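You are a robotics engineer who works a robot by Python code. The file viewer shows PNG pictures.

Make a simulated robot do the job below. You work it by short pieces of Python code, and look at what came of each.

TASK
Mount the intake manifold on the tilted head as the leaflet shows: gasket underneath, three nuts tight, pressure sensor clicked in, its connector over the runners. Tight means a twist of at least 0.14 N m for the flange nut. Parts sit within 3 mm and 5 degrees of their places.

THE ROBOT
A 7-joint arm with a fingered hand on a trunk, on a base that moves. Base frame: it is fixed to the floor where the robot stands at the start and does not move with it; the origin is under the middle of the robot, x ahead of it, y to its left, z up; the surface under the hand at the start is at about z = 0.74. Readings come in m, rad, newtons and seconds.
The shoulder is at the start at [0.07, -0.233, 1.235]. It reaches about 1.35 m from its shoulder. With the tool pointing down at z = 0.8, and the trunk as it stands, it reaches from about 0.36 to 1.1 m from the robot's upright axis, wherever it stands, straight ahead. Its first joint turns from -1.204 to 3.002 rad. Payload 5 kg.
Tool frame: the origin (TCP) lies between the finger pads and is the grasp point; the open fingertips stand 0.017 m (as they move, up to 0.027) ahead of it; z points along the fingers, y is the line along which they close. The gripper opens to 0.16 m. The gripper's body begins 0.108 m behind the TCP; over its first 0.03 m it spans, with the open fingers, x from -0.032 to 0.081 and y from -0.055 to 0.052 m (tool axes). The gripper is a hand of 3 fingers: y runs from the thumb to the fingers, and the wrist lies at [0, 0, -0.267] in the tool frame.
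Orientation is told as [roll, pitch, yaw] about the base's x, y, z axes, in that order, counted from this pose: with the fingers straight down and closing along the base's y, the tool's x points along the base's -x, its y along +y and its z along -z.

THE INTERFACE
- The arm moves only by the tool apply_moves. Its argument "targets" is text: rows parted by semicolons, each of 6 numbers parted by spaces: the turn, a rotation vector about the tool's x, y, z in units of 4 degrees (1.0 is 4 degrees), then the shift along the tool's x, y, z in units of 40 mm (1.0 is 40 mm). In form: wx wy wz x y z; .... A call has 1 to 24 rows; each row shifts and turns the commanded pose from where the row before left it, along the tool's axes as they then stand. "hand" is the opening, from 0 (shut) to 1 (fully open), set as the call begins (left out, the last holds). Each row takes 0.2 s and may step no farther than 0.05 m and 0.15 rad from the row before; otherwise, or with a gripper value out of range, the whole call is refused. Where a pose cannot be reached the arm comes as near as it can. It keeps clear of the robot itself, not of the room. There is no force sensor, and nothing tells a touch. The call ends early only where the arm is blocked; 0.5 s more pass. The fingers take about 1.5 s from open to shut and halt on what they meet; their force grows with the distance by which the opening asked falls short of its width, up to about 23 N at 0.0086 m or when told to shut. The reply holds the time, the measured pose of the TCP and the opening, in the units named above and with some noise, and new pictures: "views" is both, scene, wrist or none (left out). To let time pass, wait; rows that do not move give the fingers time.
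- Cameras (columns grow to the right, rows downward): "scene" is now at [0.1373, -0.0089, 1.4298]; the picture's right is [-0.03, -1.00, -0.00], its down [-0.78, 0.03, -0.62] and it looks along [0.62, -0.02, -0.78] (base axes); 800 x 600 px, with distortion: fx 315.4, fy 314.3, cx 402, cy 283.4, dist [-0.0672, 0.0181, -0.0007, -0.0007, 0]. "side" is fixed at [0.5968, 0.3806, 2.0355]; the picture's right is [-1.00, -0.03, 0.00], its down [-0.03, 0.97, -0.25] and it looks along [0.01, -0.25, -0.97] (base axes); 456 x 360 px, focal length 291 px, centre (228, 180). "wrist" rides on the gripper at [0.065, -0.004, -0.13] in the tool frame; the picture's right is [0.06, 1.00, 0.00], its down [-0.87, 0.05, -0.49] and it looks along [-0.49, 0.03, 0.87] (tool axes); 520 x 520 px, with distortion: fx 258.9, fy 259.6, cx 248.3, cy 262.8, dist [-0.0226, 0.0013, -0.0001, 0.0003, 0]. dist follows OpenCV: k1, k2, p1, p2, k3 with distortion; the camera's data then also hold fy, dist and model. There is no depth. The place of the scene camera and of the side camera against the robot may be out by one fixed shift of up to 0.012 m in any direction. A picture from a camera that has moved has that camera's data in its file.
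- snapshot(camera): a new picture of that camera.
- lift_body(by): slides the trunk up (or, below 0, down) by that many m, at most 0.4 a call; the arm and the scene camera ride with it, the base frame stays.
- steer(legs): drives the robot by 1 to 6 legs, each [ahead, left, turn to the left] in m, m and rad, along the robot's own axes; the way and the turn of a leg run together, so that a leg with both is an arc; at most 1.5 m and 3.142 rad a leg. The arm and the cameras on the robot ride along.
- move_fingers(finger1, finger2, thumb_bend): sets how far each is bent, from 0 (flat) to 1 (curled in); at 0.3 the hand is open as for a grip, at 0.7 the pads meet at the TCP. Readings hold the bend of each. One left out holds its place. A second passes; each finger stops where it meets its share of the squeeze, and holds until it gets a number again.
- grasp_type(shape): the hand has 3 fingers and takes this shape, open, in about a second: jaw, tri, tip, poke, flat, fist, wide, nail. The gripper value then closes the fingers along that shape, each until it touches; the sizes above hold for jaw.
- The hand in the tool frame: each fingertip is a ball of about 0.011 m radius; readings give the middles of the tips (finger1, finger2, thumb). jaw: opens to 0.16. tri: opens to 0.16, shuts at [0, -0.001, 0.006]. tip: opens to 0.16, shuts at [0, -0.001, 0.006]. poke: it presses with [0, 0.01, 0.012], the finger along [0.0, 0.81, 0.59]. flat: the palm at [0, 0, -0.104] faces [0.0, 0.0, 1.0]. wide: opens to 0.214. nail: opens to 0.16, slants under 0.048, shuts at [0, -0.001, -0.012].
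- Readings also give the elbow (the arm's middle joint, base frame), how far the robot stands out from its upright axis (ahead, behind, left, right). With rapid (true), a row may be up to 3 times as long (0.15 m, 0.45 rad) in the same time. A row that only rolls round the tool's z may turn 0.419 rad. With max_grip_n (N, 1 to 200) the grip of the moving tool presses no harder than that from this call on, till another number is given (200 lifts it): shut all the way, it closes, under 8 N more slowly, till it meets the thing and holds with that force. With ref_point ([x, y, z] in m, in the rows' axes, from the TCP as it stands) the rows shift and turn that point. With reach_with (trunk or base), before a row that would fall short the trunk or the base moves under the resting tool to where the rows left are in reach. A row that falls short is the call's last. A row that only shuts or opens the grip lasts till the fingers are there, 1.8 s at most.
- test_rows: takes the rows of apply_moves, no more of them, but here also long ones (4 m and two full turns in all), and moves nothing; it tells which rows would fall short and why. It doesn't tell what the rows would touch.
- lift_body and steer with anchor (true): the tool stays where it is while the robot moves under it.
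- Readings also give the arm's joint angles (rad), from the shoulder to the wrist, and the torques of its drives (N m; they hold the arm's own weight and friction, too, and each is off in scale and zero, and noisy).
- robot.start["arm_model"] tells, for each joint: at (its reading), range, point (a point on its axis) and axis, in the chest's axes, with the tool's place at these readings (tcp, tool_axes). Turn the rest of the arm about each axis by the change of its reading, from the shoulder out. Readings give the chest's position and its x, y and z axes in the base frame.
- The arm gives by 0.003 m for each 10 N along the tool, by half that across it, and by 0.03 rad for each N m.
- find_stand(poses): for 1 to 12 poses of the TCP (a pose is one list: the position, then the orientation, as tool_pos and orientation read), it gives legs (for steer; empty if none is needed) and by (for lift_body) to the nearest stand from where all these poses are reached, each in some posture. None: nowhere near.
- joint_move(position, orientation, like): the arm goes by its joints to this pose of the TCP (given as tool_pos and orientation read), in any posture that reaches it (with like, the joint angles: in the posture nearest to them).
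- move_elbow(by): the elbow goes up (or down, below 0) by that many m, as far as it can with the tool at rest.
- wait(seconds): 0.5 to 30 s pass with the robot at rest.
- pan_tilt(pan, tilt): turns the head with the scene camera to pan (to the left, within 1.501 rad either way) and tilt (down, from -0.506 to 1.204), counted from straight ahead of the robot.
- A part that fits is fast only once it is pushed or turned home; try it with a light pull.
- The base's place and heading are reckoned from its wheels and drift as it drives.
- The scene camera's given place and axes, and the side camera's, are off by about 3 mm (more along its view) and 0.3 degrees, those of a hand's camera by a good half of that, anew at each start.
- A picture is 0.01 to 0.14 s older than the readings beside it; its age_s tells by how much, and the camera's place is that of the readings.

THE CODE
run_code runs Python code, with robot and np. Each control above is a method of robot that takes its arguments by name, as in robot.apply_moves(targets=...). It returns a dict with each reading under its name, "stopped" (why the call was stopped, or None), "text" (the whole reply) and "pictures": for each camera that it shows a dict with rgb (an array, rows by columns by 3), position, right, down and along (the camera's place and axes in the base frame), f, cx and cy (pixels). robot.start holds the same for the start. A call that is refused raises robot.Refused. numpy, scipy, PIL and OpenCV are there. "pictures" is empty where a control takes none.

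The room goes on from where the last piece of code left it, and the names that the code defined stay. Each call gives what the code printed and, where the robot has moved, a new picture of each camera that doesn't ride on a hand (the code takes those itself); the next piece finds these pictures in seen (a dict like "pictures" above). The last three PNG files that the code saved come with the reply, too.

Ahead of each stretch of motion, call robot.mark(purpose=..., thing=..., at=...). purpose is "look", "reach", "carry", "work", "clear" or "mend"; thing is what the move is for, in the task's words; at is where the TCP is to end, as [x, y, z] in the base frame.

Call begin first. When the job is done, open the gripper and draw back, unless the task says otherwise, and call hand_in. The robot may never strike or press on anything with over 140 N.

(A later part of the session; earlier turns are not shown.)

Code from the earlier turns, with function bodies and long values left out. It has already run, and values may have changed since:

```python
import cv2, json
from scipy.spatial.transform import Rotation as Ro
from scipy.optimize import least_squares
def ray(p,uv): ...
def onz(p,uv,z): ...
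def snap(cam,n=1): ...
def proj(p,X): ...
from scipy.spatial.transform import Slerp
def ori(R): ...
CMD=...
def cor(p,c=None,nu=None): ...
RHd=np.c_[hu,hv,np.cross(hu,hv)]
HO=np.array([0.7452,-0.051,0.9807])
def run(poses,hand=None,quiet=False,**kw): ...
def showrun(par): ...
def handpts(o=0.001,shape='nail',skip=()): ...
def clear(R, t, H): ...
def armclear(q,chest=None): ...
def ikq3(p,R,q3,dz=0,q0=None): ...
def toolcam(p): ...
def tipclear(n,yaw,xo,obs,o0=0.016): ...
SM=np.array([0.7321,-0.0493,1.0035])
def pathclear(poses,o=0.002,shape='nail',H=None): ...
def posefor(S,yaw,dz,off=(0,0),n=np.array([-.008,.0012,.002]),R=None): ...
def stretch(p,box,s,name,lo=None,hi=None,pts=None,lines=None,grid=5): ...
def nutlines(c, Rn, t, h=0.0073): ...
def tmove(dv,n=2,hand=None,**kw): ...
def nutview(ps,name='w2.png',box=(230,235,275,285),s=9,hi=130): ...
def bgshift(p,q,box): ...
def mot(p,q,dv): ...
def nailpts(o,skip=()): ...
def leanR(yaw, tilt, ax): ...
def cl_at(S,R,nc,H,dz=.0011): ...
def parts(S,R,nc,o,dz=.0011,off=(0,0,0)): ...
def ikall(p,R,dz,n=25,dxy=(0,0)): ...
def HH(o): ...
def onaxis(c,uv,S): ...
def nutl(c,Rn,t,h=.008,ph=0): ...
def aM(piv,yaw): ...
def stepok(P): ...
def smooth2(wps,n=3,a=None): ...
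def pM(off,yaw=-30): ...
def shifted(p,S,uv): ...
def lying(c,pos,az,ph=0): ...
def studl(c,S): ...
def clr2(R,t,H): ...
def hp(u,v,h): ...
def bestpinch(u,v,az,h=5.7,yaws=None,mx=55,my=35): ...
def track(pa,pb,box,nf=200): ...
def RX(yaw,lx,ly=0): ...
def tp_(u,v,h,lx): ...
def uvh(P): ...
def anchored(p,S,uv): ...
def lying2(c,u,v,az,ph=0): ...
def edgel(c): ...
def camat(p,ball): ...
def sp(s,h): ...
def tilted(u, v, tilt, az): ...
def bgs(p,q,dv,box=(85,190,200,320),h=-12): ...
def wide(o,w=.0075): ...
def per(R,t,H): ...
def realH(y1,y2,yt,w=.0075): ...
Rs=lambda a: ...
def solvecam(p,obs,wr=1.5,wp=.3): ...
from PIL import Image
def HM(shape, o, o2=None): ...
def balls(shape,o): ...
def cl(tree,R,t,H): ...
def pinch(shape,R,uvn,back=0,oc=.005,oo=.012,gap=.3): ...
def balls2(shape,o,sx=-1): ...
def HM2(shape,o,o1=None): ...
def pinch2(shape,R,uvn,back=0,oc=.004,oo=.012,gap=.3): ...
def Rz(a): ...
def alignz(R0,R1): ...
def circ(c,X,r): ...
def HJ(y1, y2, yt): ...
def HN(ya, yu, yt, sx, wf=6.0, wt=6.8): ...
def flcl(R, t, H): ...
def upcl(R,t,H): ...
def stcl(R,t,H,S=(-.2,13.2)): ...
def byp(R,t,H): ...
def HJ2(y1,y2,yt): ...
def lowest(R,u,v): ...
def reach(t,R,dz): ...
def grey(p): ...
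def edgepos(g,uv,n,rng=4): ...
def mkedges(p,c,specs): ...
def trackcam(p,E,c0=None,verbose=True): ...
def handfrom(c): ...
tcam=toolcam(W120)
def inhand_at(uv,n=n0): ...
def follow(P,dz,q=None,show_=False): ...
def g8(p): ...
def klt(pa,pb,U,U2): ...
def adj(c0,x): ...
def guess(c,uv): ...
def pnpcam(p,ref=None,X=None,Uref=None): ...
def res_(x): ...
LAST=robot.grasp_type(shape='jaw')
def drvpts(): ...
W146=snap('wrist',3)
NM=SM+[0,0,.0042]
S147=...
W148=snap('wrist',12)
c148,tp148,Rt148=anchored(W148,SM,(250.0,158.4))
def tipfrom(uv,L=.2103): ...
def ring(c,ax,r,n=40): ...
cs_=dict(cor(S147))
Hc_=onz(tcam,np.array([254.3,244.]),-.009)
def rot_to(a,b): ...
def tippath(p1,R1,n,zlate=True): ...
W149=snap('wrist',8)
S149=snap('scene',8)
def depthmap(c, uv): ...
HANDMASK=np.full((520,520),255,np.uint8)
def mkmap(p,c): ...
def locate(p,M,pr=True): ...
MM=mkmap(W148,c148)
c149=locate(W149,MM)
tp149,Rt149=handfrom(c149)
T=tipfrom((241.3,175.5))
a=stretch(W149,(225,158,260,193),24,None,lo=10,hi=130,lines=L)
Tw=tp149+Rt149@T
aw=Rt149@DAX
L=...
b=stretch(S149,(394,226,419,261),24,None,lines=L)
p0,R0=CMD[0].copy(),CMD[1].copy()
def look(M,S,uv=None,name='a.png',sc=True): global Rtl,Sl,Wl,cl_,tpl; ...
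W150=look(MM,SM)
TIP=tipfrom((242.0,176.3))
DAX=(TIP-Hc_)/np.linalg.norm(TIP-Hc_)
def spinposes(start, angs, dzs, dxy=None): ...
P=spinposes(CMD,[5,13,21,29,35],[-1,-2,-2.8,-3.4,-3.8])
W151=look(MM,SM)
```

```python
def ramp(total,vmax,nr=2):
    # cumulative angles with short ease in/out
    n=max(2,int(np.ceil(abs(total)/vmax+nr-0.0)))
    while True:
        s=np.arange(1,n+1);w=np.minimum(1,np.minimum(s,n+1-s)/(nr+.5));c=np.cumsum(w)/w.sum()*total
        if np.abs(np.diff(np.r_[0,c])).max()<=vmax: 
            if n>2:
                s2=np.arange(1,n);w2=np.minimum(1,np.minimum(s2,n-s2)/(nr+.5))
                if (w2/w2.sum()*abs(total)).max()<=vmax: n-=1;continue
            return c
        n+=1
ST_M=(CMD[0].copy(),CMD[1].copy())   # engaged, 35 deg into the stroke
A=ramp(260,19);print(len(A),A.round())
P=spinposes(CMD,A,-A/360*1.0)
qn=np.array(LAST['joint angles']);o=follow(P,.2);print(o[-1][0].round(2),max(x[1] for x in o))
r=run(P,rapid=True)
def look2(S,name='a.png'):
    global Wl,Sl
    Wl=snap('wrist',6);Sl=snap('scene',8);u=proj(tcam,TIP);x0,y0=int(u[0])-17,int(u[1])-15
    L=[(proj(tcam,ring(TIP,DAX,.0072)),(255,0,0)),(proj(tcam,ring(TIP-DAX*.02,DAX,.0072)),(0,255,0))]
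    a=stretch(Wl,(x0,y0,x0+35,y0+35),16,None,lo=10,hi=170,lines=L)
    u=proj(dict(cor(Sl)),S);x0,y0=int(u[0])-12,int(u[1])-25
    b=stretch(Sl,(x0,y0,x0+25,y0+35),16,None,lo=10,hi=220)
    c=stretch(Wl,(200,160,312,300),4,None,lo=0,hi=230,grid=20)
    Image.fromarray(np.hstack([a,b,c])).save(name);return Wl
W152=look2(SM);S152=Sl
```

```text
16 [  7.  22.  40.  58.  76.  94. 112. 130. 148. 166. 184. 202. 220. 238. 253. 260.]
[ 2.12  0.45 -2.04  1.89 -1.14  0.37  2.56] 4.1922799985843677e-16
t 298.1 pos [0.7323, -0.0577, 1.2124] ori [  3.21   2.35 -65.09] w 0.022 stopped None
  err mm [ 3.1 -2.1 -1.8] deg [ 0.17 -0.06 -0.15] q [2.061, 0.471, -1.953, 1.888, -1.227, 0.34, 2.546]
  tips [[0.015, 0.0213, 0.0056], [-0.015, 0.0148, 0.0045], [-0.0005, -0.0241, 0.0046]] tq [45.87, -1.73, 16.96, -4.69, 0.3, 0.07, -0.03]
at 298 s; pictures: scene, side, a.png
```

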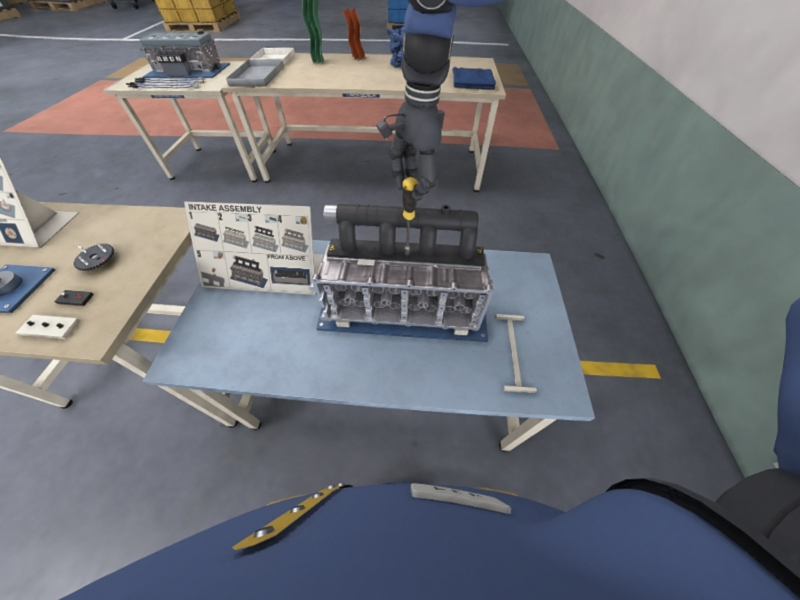

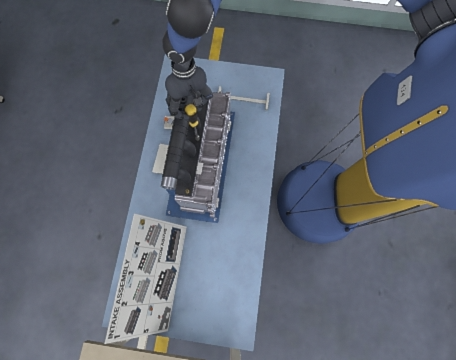

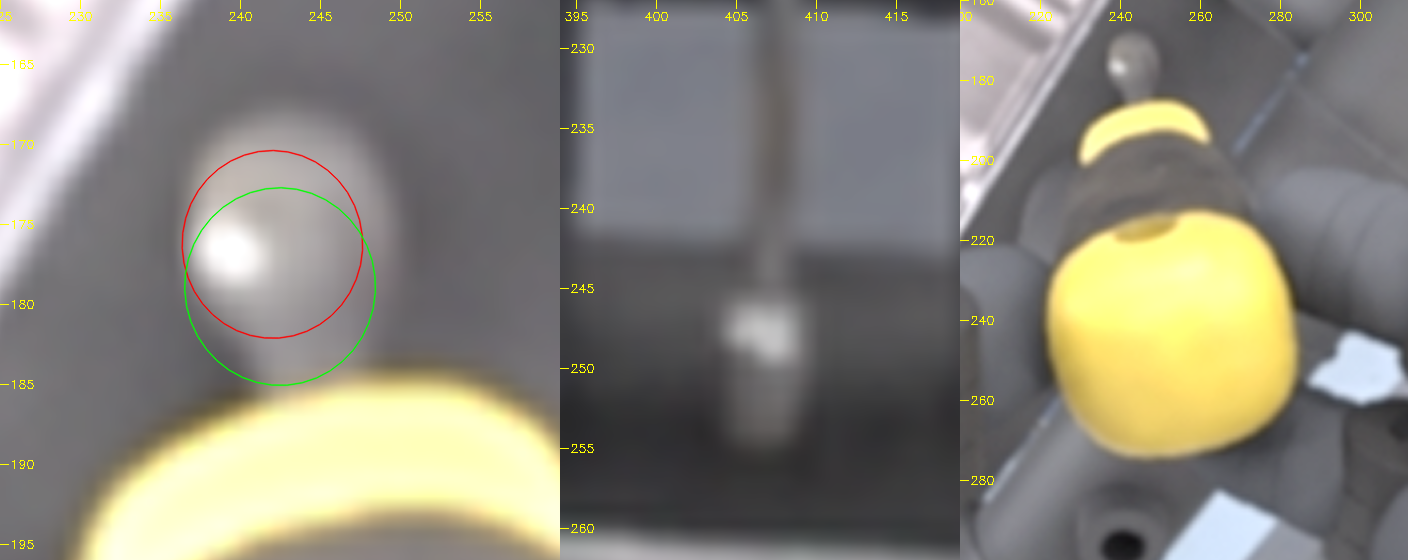

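```python
A=ramp(303,23,1);print(len(A))
P=spinposes(CMD,np.r_[0,0,-A],np.r_[3.5,7.5,np.full(len(A),8.0)])
r=run(P,rapid=True)
W153=look(MM,SM);S153=Sl
```

```text
14
t 301.8 pos [0.7275, -0.0547, 1.2234] ori [   3.5     2.81 -121.75] w 0.0197 stopped None
  err mm [ 3.1 -2.2  1.2] deg [ 0.28 -0.66  0.17] q [2.421, 0.213, -2.47, 1.957, -0.674, 0.469, -2.545]
  tips [[0.0151, 0.0167, 0.006], [-0.0159, 0.0131, 0.0041], [-0.0001, -0.0224, 0.0045]] tq [40.37, -0.01, 9.96, -6.87, 0.06, 0.31, 0.07]
pnp [-0.94  0.03  1.6   0.06  0.   -0.03] 63 0.4 [ 3  2 39  8 11]
cmd-true [-3.3  3.5  0.3] tip-stud [ 2.9 -1.9  8.1] nut px [239.2 175.4]
at 302 s; pictures: scene, side, a.png
```

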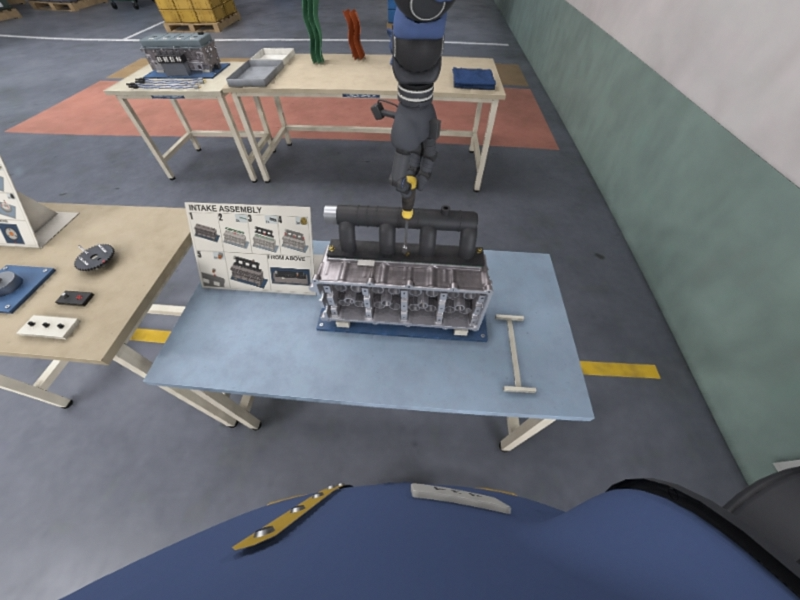

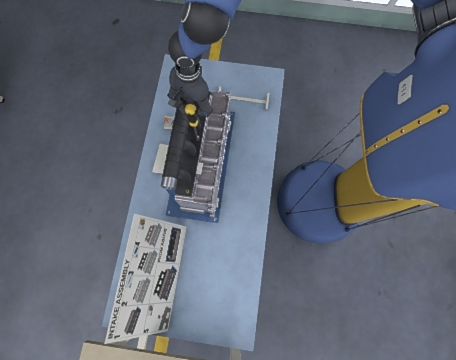

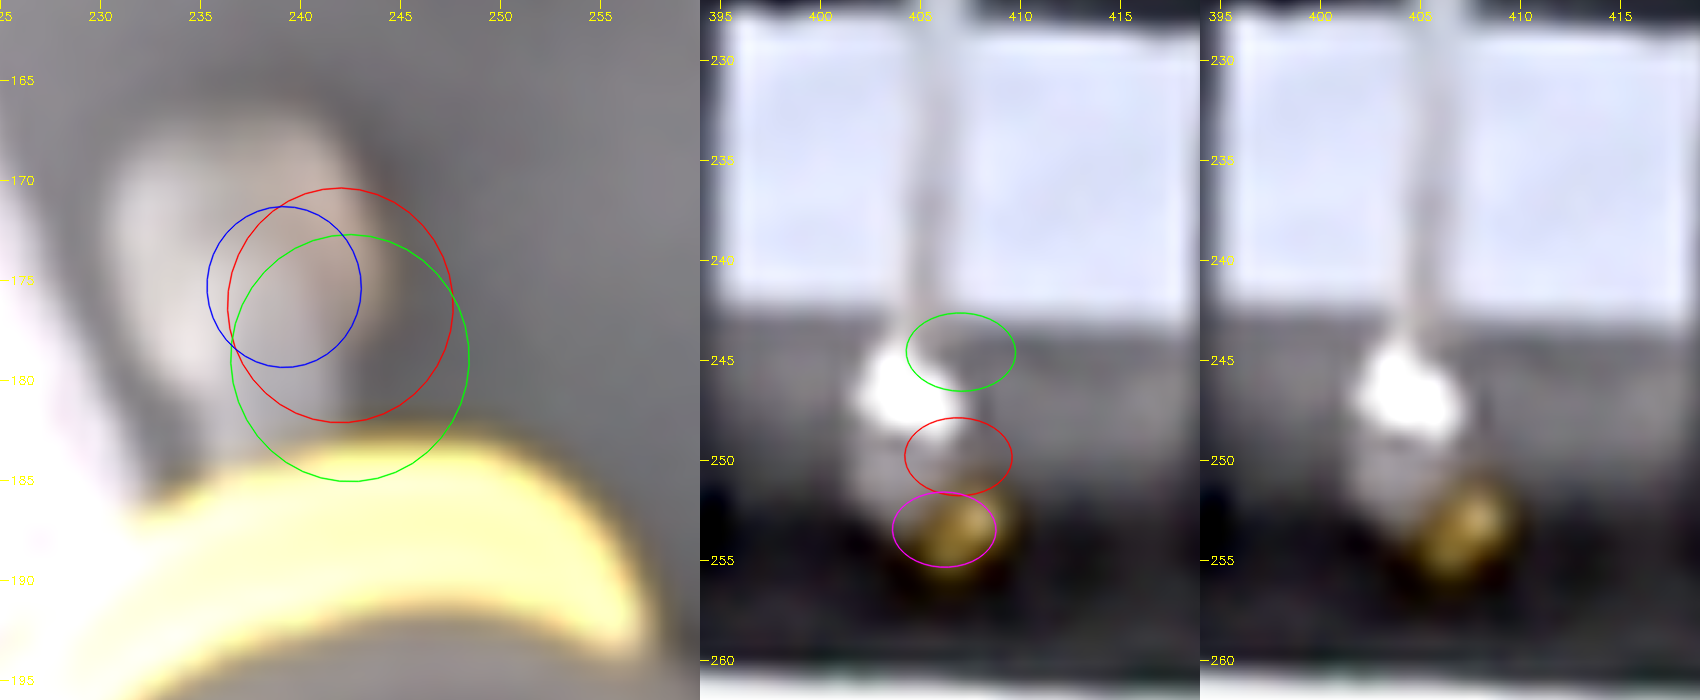

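```python
S153=snap('scene',24);W153=snap('wrist',16);D153=snap('side',12)
ims=[stretch(p,(394,232,419,262),20,None,lo=5,hi=200) for p in (S147,S149,S152,S153)]
Image.fromarray(np.hstack(ims)).save('a.png')
a=stretch(W153,(218,152,263,197),16,None,lo=10,hi=200)
c=stretch(W153,(190,150,334,294),5,None,lo=0,hi=230,grid=20)
Image.fromarray(np.hstack([a,c])).save('b.png')
u=proj(cor(D153),SM);print(u)
stretch(D153,(int(u[0])-20,int(u[1])-40,int(u[0])+20,int(u[1])+15),16,'c.png',pts=[u])
print(LAST['text'])
```

```text
[196.9426 138.3181]
clock: 301.8
tool_pos: [0.7275, -0.0547, 1.2234]
orientation: [0.061, 0.049, -2.125]
width: 0.0197
shape: jaw
bend: [0.67, 0.69, 0.65]
fingertips: [[0.0151, 0.0167, 0.006], [-0.0159, 0.0131, 0.0041], [-0.0001, -0.0224, 0.0045]]
joint angles: [2.421, 0.213, -2.47, 1.957, -0.674, 0.469, -2.545]
joint torques: [40.37, -0.01, 9.96, -6.87, 0.06, 0.31, 0.07]
elbow: [0.4548, -0.3299, 1.8341]
joints allow a turn about the tool's z of: [5.76, -0.349]
trunk travel left (down, up): [-0.826, 0.114]
robot x, y, heading: [0.0009, 0.0009, 0.001]
stands out: [0.799, 0.28, 0.28, 0.423]
chest position: [0.0065, -0.006, 1.4362]
chest axes: [[1.0, 0.0001, -0.0045], [-0.0001, 1.0, 0.0036], [0.0045, -0.0036, 1.0]]
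head pan, tilt: [-0.033, 0.899]
at 302 s; pictures: a.png, b.png, c.png
```

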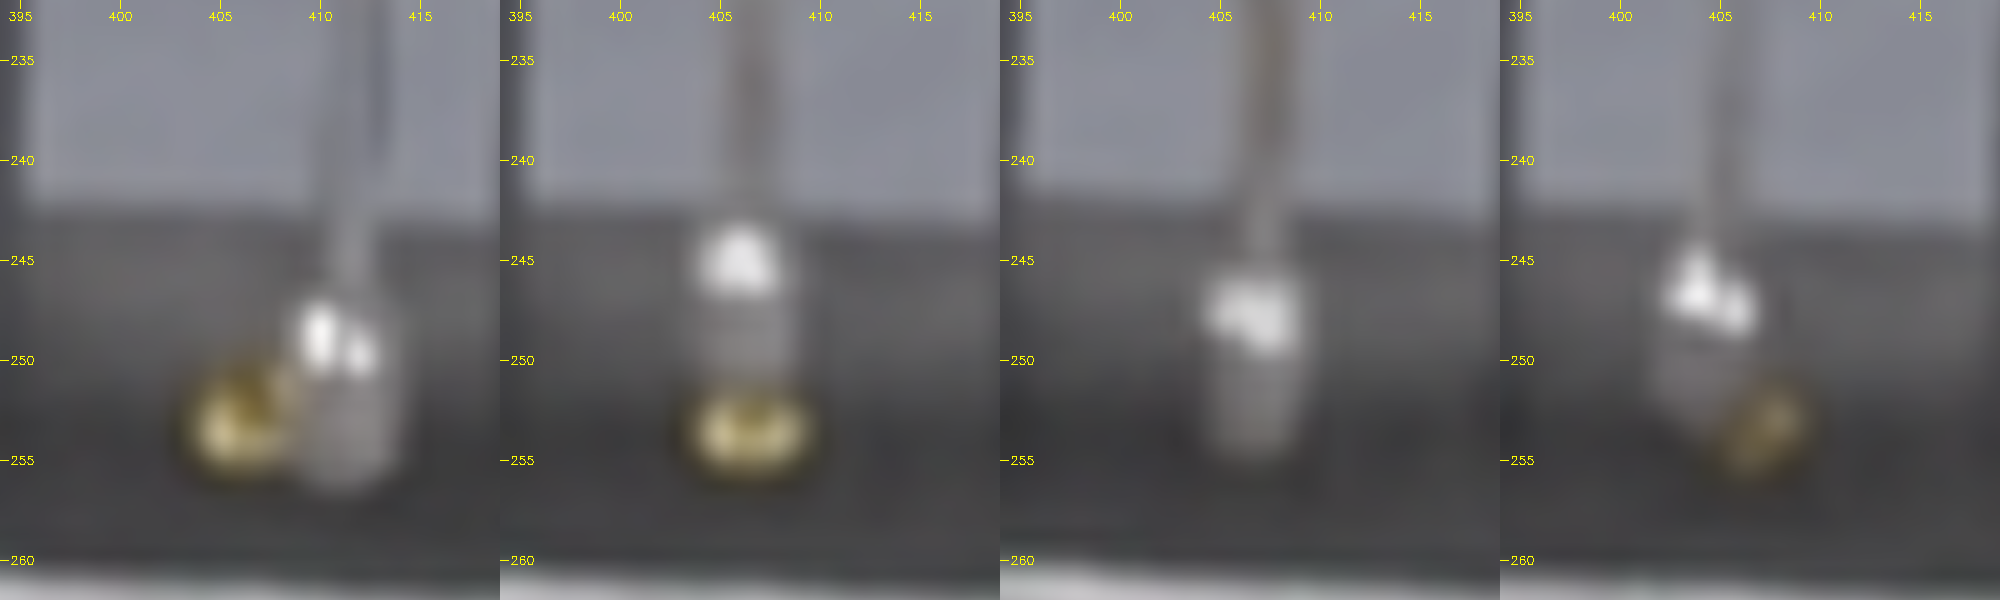

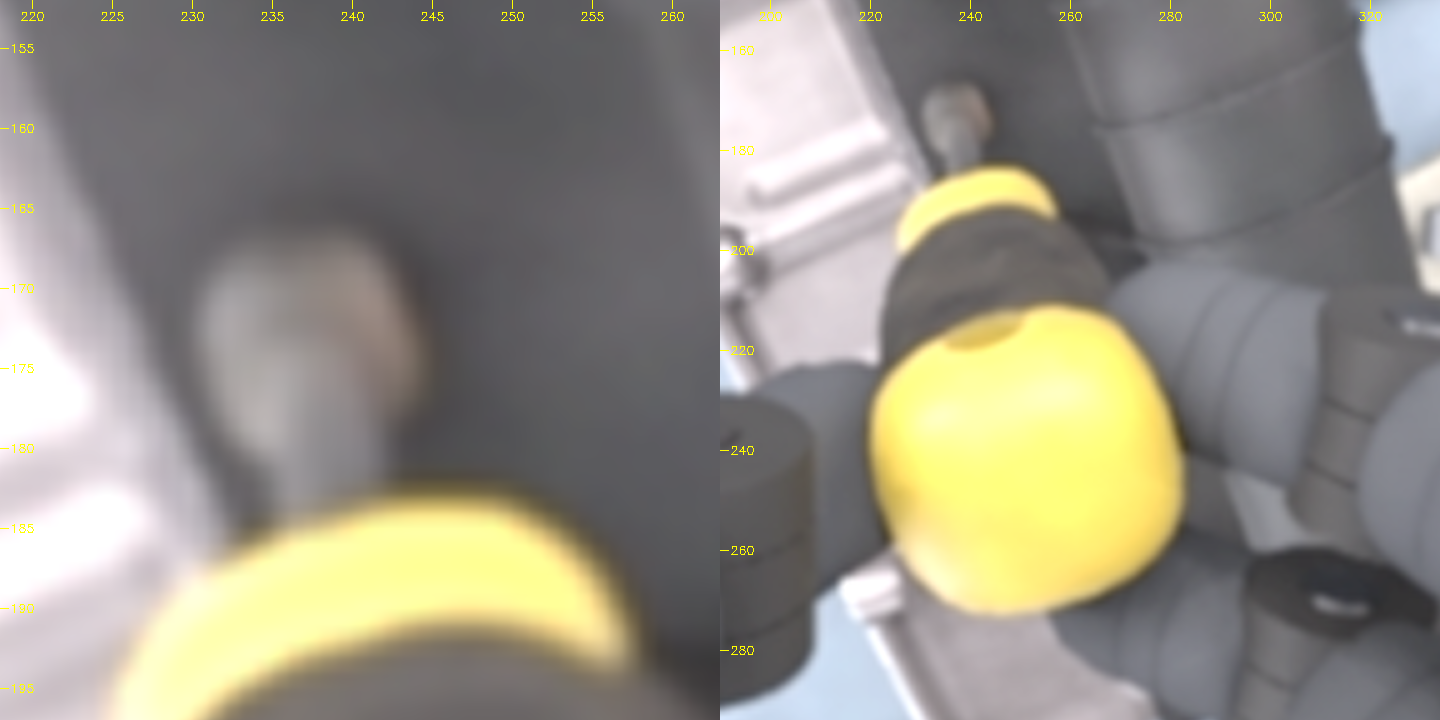

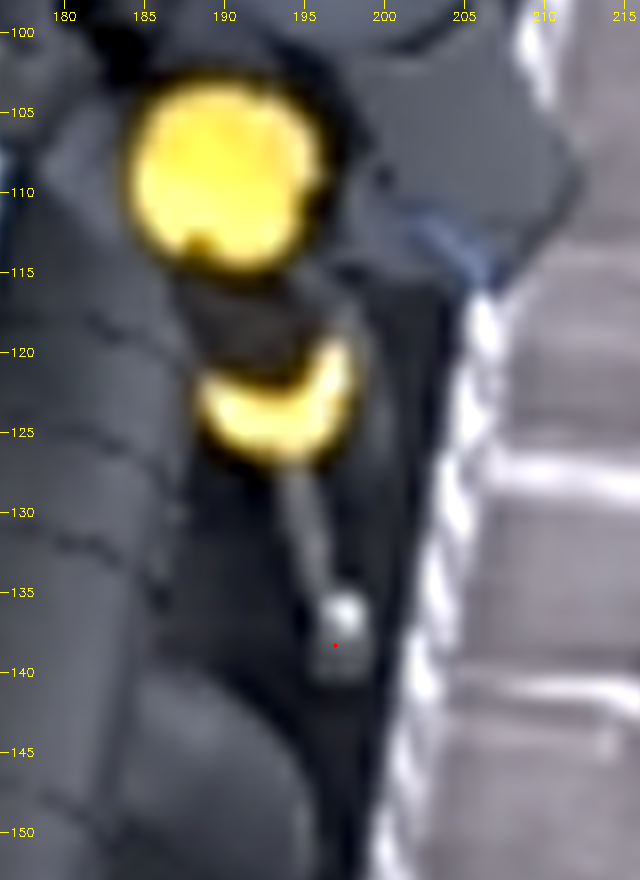

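```python
gx,gy=np.meshgrid(np.arange(520.),np.arange(520.))
def rays_all(c):
    K=np.array([[c['f'],0,c['cx']],[0,c.get('fy',c['f']),c['cy']],[0,0,1.]])
    n=cv2.undistortPoints(np.stack([gx,gy],-1).reshape(-1,1,2),K,np.array(c['dist'],float))[:,0]
    return np.c_[n,np.ones(len(n))]
NR=rays_all(c148)
def locate(p,M,pr=True,z0=.975):
    c0=dict(cor(p));c0['position']=c0['position']+M['off'];cr=M['c']
    D=NR@np.array([c0['right'],c0['down'],c0['along']]);t=(z0-c0['position'][2])/np.minimum(D[:,2],-.05);Xp=c0['position']+D*t[:,None]
    m=proj(cr,Xp).reshape(520,520,2).astype(np.float32)
    wr=cv2.remap(M['p']['rgb'],m[...,0],m[...,1],cv2.INTER_CUBIC,borderMode=cv2.BORDER_REPLICATE)
    U2=proj(c0,np.array([onz(cr,u,z0) for u in M['U']]));G=proj(c0,M['X'])
    ins=lambda V:(V>8).all(1)&(V<511).all(1)&(HANDMASK[np.clip(V[:,1].astype(int),0,519),np.clip(V[:,0].astype(int),0,519)]>0)
    k=ins(U2)&ins(G);X=M['X'][k]
    V,ok=klt(dict(p,rgb=wr),p,U2[k],G[k])
    s=least_squares(lambda x:np.r_[((proj(adj(c0,x),X[ok])-V[ok])/.2).ravel(),x[:3]/2,x[3:]/.25],np.zeros(6),loss='cauchy')
    if pr: print('pnp',s.x.round(2),ok.sum(),np.median(np.abs(s.fun[:-6])).round(2)*.2,np.bincount(M['k'][k][ok]))
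    return adj(c0,s.x)
MM['c']=c148
for W in (W149,W150,W151,W152,W153):
    c=locate(W,MM);t_,R_=handfrom(c);print(t_,np.degrees(ori(R_)).round(2),proj(c,SM+[0,0,.002]).round(1))
W154=look(MM,SM,(236.7,172.4))
```

```text
pnp [ 0.12 -0.51 -0.97  0.17 -0.02 -0.07] 76 0.134 [ 2  4 36 22 12]
[ 0.7264 -0.0523  1.2216] [   2.97    2.67 -129.8 ] [241.8 176.4]
pnp [-0.79 -0.48 -1.57  0.18 -0.09 -0.02] 78 0.142 [ 2  4 37 21 14]
[ 0.7256 -0.0532  1.2162] [   2.93    2.73 -129.81] [242.1 176.2]
pnp [-0.1   0.26 -1.26  0.05 -0.09  0.19] 56 0.2 [ 2  2 31 20  1]
[ 0.7259 -0.0486  1.2123] [   2.83    2.41 -164.91] [242.3 176.9]
pnp [ 8.61  0.89 -0.62 -0.15  1.6   0.11] 28 0.29 [ 2  1 25]
[ 0.7371 -0.0579  1.2125] [  1.67   2.94 -65.1 ] [243.2 175.2]
pnp [-1.38 -0.52  0.28  0.15  0.02 -0.03] 63 0.132 [ 2  2 40  8 11]
[ 0.7272 -0.0564  1.2206] [   3.22    3.   -121.78] [239.6 175.3]
pnp [-1.34 -0.57  0.44  0.15  0.01 -0.03] 64 0.136 [ 2  3 40  8 11]
cmd-true [-2.9  3.9  1.5] tip-stud [-1.2  5.4  6.8] nut px [239.5 175.3]
at 302 s; pictures: a.png
```

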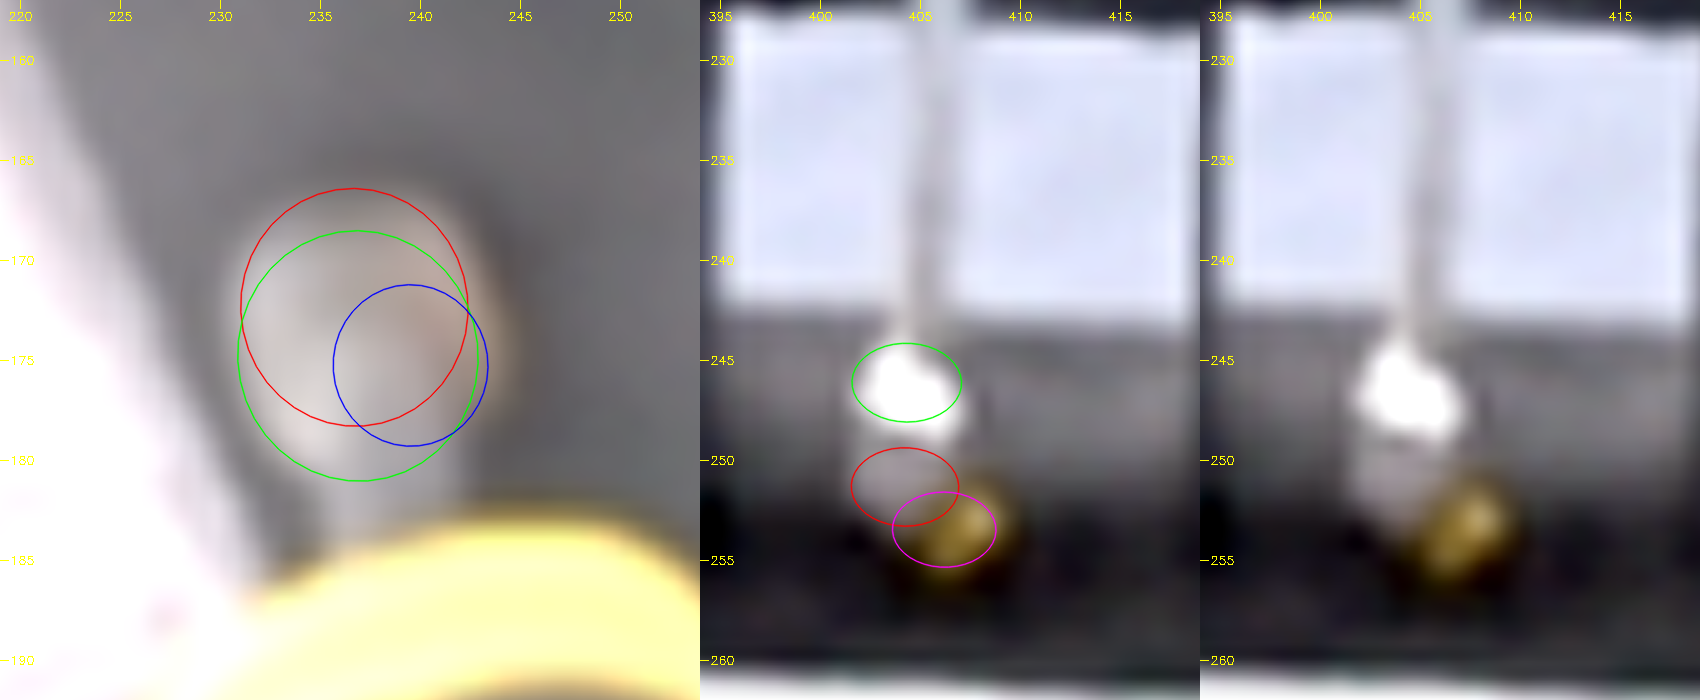

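```python
def handlepx(p):
    rgb=p['rgb'].astype(float);m=((rgb[...,0]-rgb[...,2])>45)&(rgb[...,1]>80)
    m[:205]=0;m[290:]=0;m[:,:205]=0;m[:,305:]=0
    n,lab,st,ce=cv2.connectedComponentsWithStats(m.astype(np.uint8));i=1+st[1:,4].argmax()
    h=cv2.convexHull(np.argwhere(lab==i)[:,::-1].astype(np.int32));mo=cv2.moments(h);return np.array([mo['m10'],mo['m01']])/mo['m00']+.5,mo['m00']
for W in (W146,W148,W149,W150,W151,W152,W153): print(handlepx(W))
def setdrv(p,uv):
    global TIP,DAX,Hc_
    h,ar=handlepx(p);Hc_=onz(tcam,h,-.009);TIP=tipfrom(uv);DAX=(TIP-Hc_)/np.linalg.norm(TIP-Hc_)
    print('TIP',(TIP*1e3).round(1),'handle',(Hc_*1e3).round(1),'area',ar,'tilt',np.degrees(np.arccos(DAX[2])).round(1))
def seatpose(S,ztip):
    dR=rot_to(Rtl@DAX,np.array([0,0,-1.]));tpn=S+[0,0,ztip*1e-3]-dR@Rtl@TIP
    return CMD[0]+(tpn-tpl),dR@CMD[1]
def stroke(S,top,total,pitch=1.,go=True):
    # top: nut top over stud tip, mm
    a=seatpose(S,top+1.5);P=tippath(a[0],a[1],2)
    P+=spinposes(a,[0,0],[-1.7,-3.3])
    A0=np.array([6,16,28,40,52,66]);Z0=-3.3-np.array([.6,1.2,1.8,2.4,3.0,3.5])
    rest=total-66;n=int(np.ceil(rest/18+.6));w=np.ones(n);w[-1]=.4;A1=66+np.cumsum(w)/w.sum()*rest
    P+=spinposes(a,np.r_[A0,A1],np.r_[Z0,Z0[-1]-(A1-66)/360*pitch])
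    print(len(P),'rows')
    if go: return run(P,rapid=True)
    return P
setdrv(Wl,(236.7,172.4))
P=stroke(SM,3.4,270,go=False)
qn=np.array(LAST['joint angles']);o=follow(P,.2);print(o[-1][0].round(2),max(x[1] for x in o),P[1][0]-CMD[0],np.degrees(ori(P[1][1])))
robot.mark(purpose='work',thing='middle nut',at=[float(x) for x in P[-1][0]])
r=run(P,rapid=True)
W155=look2(SM);S155=Sl;print(handlepx(W155))
```

```text
(array([253.6337, 246.144 ]), 3074.5)
(array([255.3875, 243.9591]), 3125.0)
(array([255.1165, 244.2765]), 3155.0)
(array([255.0419, 244.2324]), 3162.5)
(array([254.606 , 243.9435]), 3108.0)
(array([253.6929, 243.6691]), 3128.0)
(array([251.6507, 242.3657]), 3086.5)
TIP [  1.5 -15.3 210.3] handle [ 7.6  1.  -9. ] area 3072.0 tilt 4.6
22 rows
[ 2.13  0.44 -2.06  1.88 -1.11  0.39  1.99] 4.676625883736889e-16 [ 0.0007  0.001  -0.0016] [   4.1312    0.8063 -121.9125]
t 306.6 pos [0.7331, -0.0505, 1.2195] ori [  4.93   0.92 -31.34] w 0.022 stopped None
  err mm [ 1.9 -0.6  6.2] deg [ 0.74 -0.32  0.56] q [2.049, 0.473, -1.932, 1.876, -1.229, 0.344, 1.951]
  tips [[0.0145, 0.0185, 0.0043], [-0.0151, 0.0165, 0.0051], [-0.0001, -0.0224, 0.0045]] tq [37.17, -3.08, 10.57, -2.45, -0.21, -0.07, 0.1]
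(array([253.6297, 243.4943]), 3140.0)
at 307 s; pictures: scene, side, a.png
```

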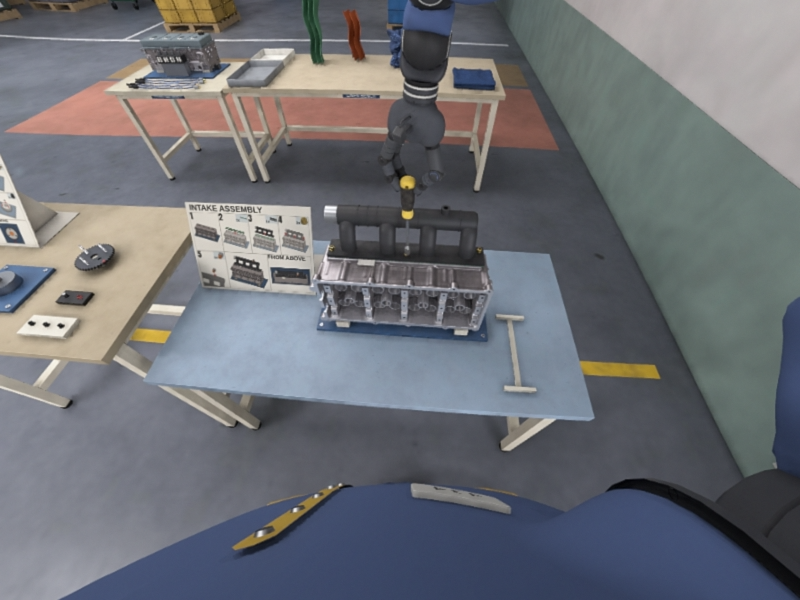

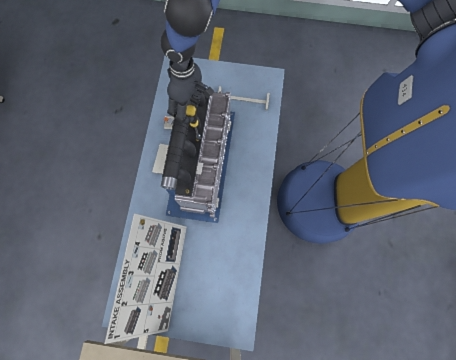

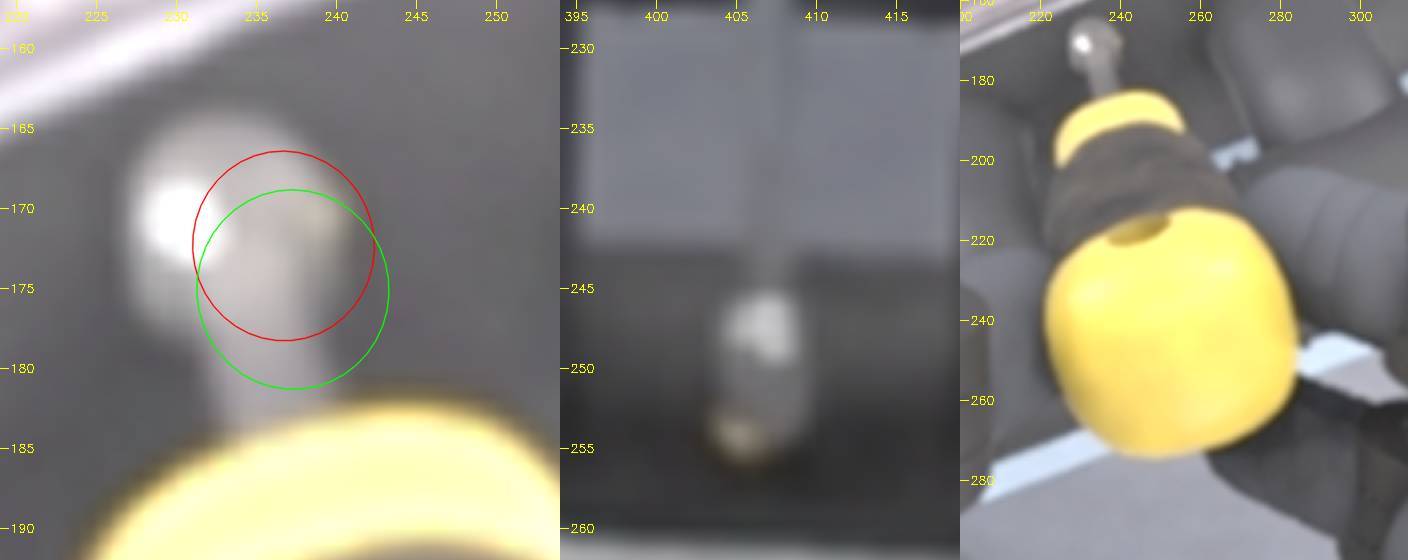

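```python
setdrv(W155,(233.4,170.2))
def unwind(ang,lift=(4,8,10.5),v=18):
    A=ramp(ang,v,1)
    P=spinposes(CMD,np.r_[np.zeros(len(lift)),-A],np.r_[lift,np.full(len(A),lift[-1]+.5)]);return run(P,rapid=True)
robot.mark(purpose='mend',thing='middle nut',at=[float(x) for x in CMD[0]+[0,0,.011]])
r=unwind(252)
W156=look(MM,SM);S156=Sl;print(handlepx(W156))
```

```text
TIP [  3.9 -19.6 210.3] handle [ 7.   2.1 -9. ] area 3140.0 tilt 5.7
t 310.7 pos [0.7235, -0.0589, 1.2228] ori [   4.35    1.15 -139.74] w 0.0137 stopped None
  err mm [ 3.  -1.2 -1.5] deg [ 0.05 -0.4   0.16] q [2.26, 0.328, -2.204, 1.93, -1.045, 0.408, -2.332]
  tips [[0.0146, 0.0175, 0.0064], [-0.0147, 0.0084, 0.0034], [0.0006, -0.0176, 0.0043]] tq [46.27, 0.01, 15.44, -7.54, 0.02, 0.02, 0.02]
pnp [ 0.46 -0.26 -1.1   0.08  0.02  0.01] 77 0.08600000000000001 [ 4  4 39 25  5]
cmd-true [-1.4  1.4  2.8] tip-stud [-6.2 -1.6  6.9] nut px [235.7 165. ]
(array([253.4694, 239.053 ]), 2827.5)
at 311 s; pictures: scene, side, a.png
```

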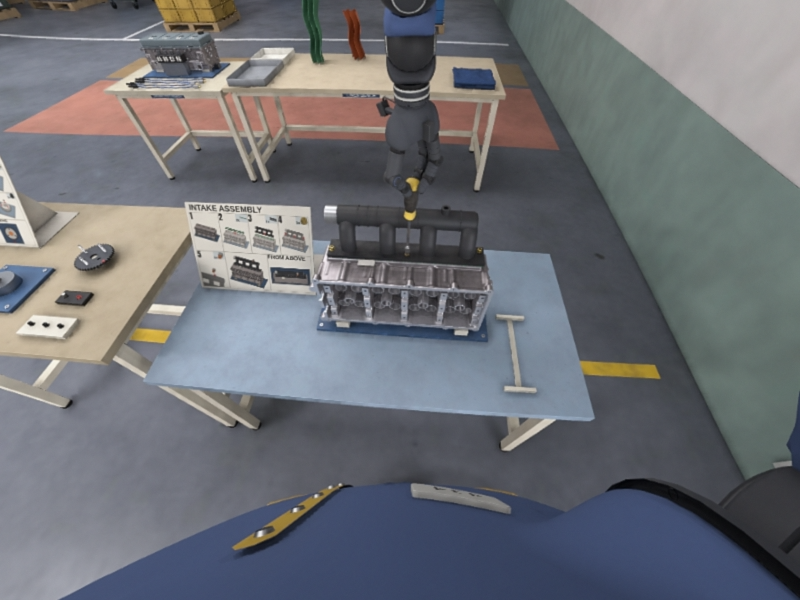

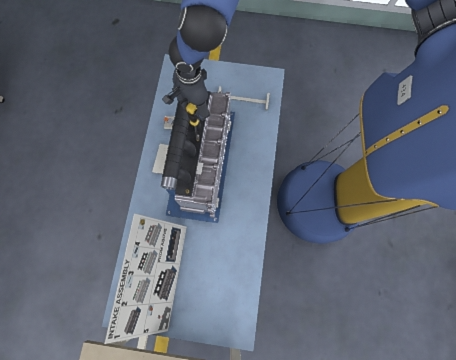

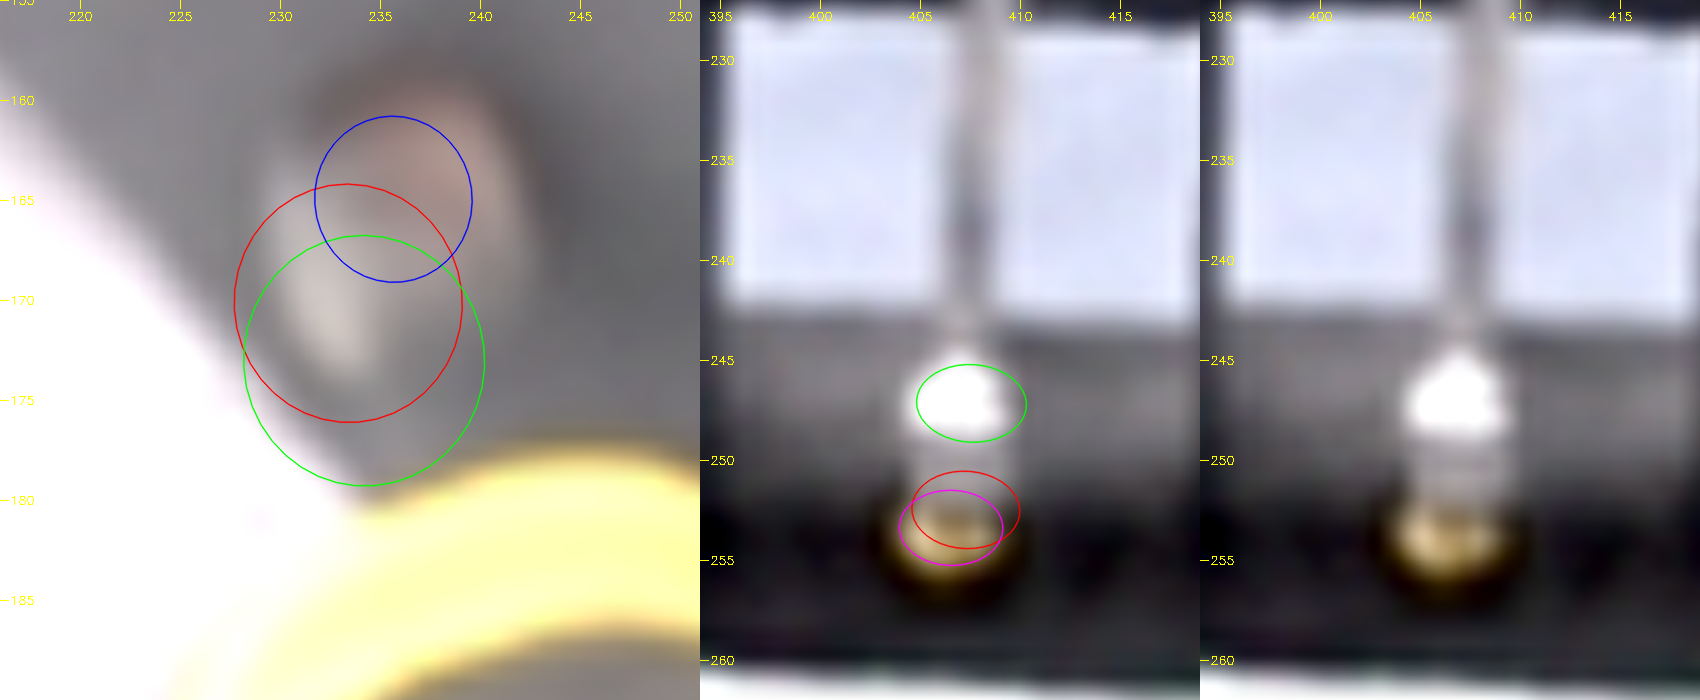

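```python
a=stretch(W155,(180,150,340,300),5,None,lo=0,hi=230,grid=20);b=stretch(W156,(180,150,340,300),5,None,lo=0,hi=230,grid=20)
Image.fromarray(np.hstack([a,b])).save('a.png')
S156=snap('scene',16)
Image.fromarray(np.hstack([stretch(p,(380,150,440,265),8,None,lo=0,hi=220,grid=10) for p in (S149,S153,S155,S156)])).save('b.png')
print(LAST['text'])
```

```text
clock: 310.7
tool_pos: [0.7235, -0.0589, 1.2228]
orientation: [0.076, 0.02, -2.439]
width: 0.0137
shape: jaw
bend: [0.67, 0.71, 0.66]
fingertips: [[0.0146, 0.0175, 0.0064], [-0.0147, 0.0084, 0.0034], [0.0006, -0.0176, 0.0043]]
joint angles: [2.26, 0.328, -2.204, 1.93, -1.045, 0.408, -2.332]
joint torques: [46.27, 0.01, 15.44, -7.54, 0.02, 0.02, 0.02]
elbow: [0.5032, -0.3839, 1.7652]
joints allow a turn about the tool's z of: [5.411, -0.698]
trunk travel left (down, up): [-0.826, 0.114]
robot x, y, heading: [0.0009, 0.0009, 0.001]
stands out: [0.786, 0.28, 0.28, 0.481]
chest position: [0.0072, -0.0039, 1.4361]
chest axes: [[1.0, 0.0, -0.0046], [0.0, 1.0, 0.0027], [0.0046, -0.0027, 1.0]]
head pan, tilt: [-0.033, 0.899]
at 311 s; pictures: a.png, b.png
```

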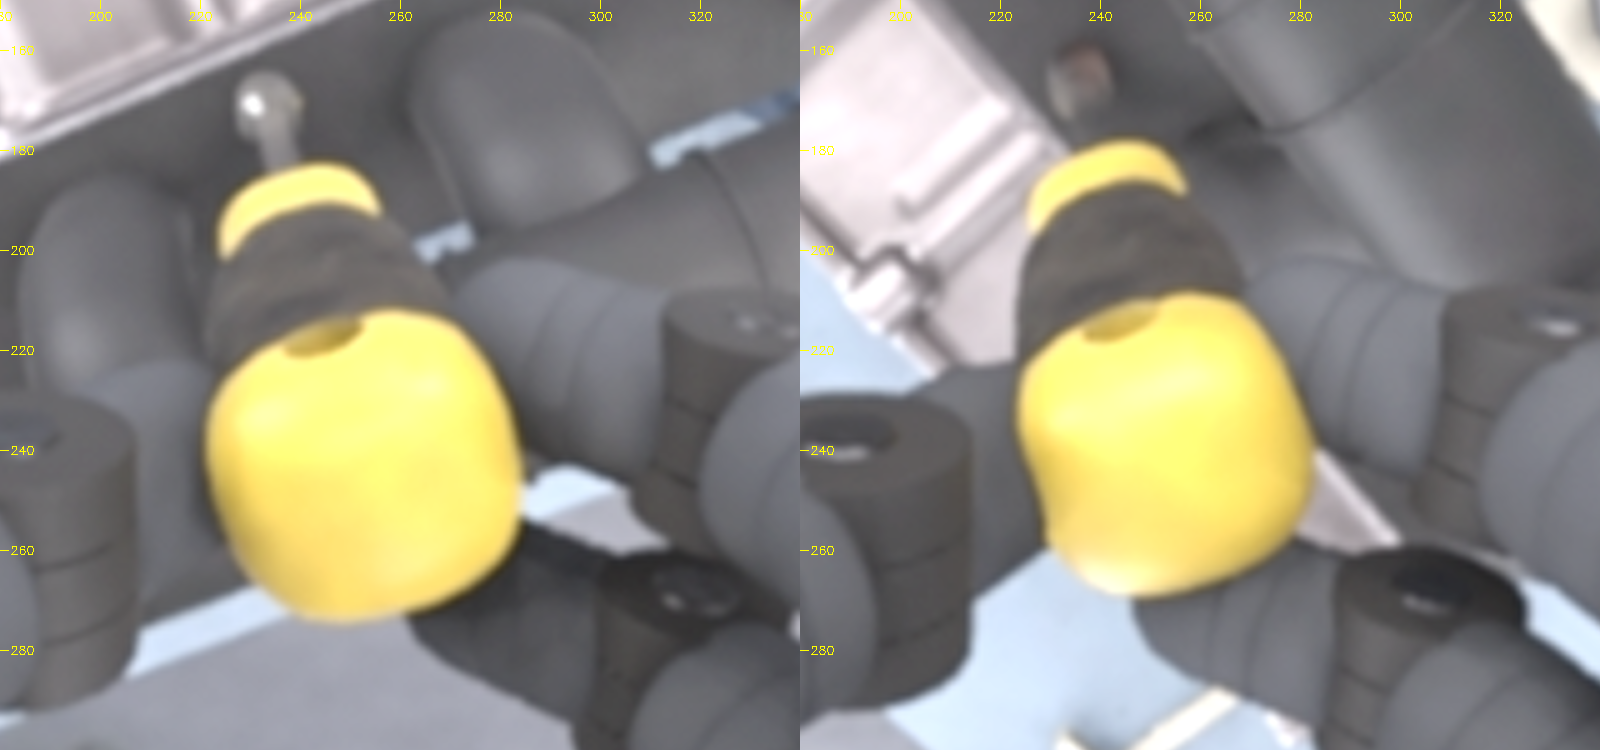

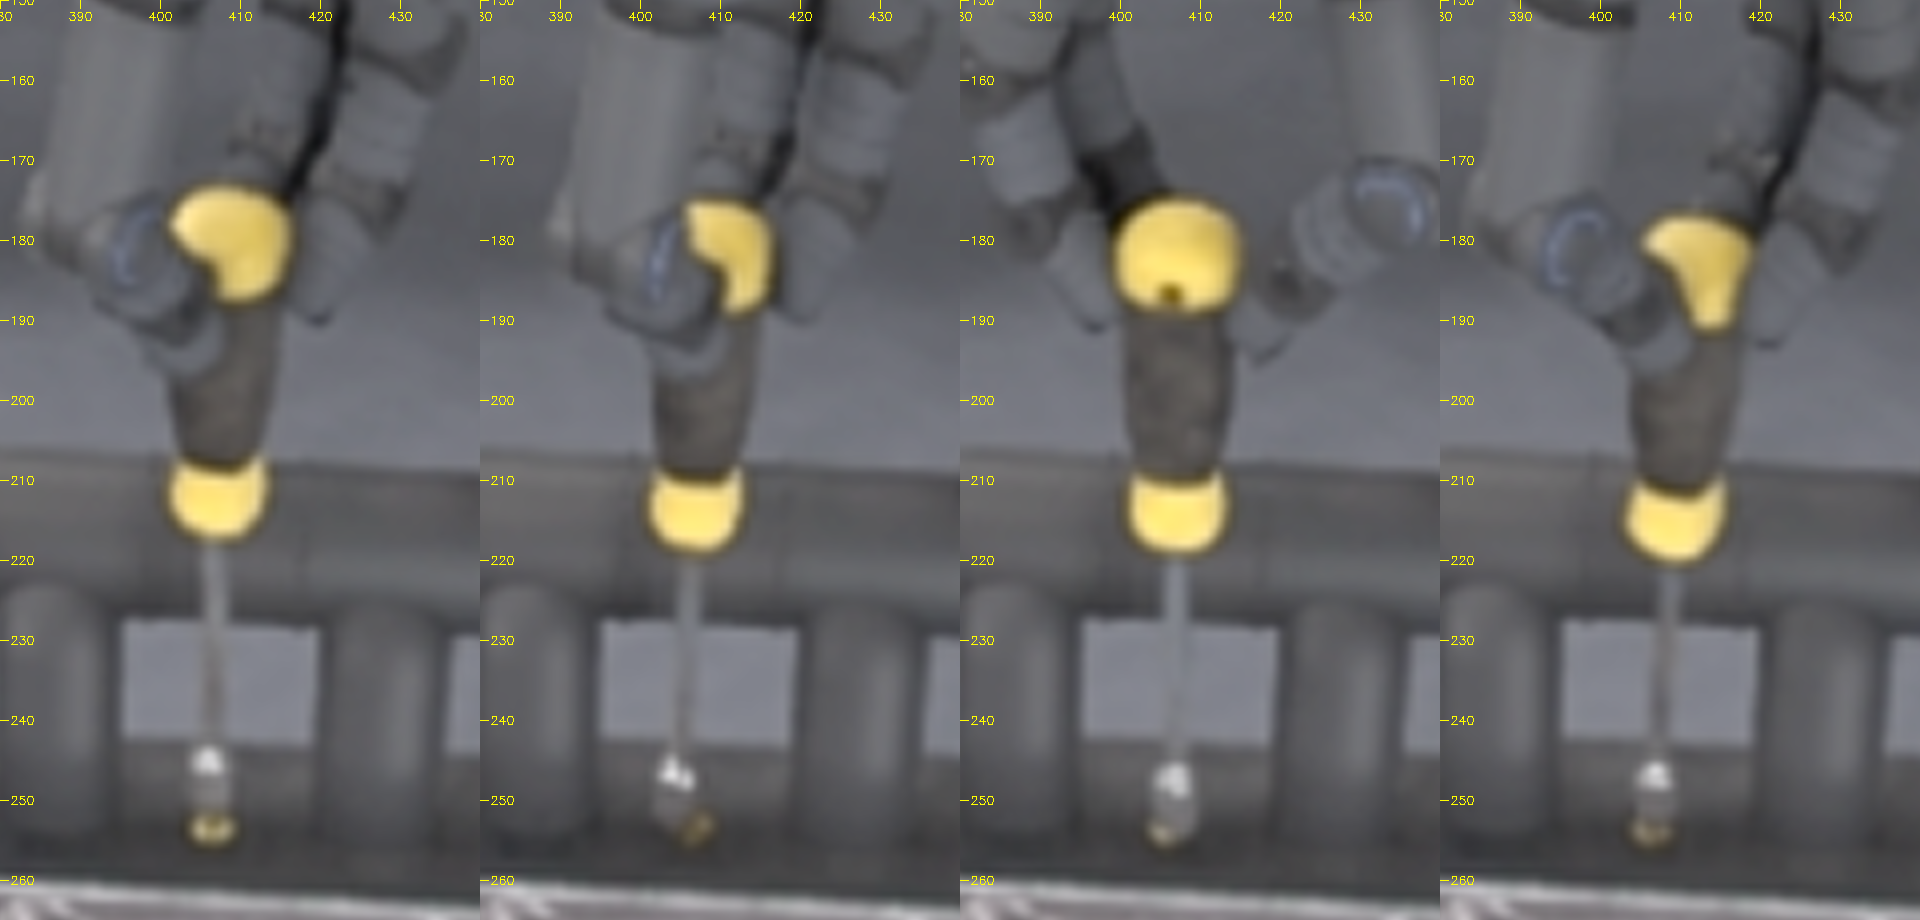

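```python
TIP=Rtl.T@(SM+[0,0,.0024]-tpl);h,ar=handlepx(W156);Hc_=onz(tcam,h,-.0035);DAX=(TIP-Hc_)/np.linalg.norm(TIP-Hc_)
print(TIP*1e3,Hc_*1e3,'world axis',Rtl@DAX)
a=seatpose(SM,2.4);sl=Slerp([0,1],Ro.from_matrix([CMD[1],a[1]]));t0_=CMD[0]+CMD[1]@TIP
angs=[0,3,11,22,34,46,58,66];zs=[-1,-2,-2.8,-3.4,-3.9,-4.3,-4.6,-4.8];P=[]
for i,(g,z) in enumerate(zip(angs,zs)):
    Ri=Ro.from_rotvec([0,0,-np.radians(g)]).as_matrix()@sl(min(1,(i+1)/4)).as_matrix();P.append((t0_+[0,0,z*1e-3]-Ri@TIP,Ri))
robot.mark(purpose='mend',thing='nut driver on the middle nut',at=[float(x) for x in P[-1][0]])
r=run(P,rapid=True)
W157=look(MM,SM);S157=Sl;print(handlepx(W157))
stretch(W157,(180,150,340,300),5,'b.png',lo=0,hi=230,grid=20)
```

```text
[  9.553  -17.1575 215.1589] [ 7.0241  2.0863 -3.5   ] world axis [ 0.017   0.0305 -0.9994]
t 312.7 pos [0.7274, -0.0461, 1.2189] ori [  4.53  -0.8  153.9 ] w 0.0117 stopped None
  err mm [ 2.8 -1.1 -0.9] deg [ 0.17 -0.38 -0.19] q [2.15, 0.321, -2.086, 1.813, -1.218, 0.49, -1.274]
  tips [[0.0156, 0.0169, 0.007], [-0.0158, 0.0082, 0.0048], [-0.0001, -0.0183, 0.0049]] tq [45.43, -0.49, 15.2, -6.3, 0.19, 0.34, 0.09]
pnp [-1.01  1.24  2.34 -0.07  0.    0.01] 27 0.24 [ 0  0 14 13]
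cmd-true [-2.3  0.5 -0.3] tip-stud [1.3 0.6 0.6] nut px [236.5 166. ]
(array([252.8185, 239.2939]), 2774.5)
at 313 s; pictures: scene, side, a.png, b.png
```

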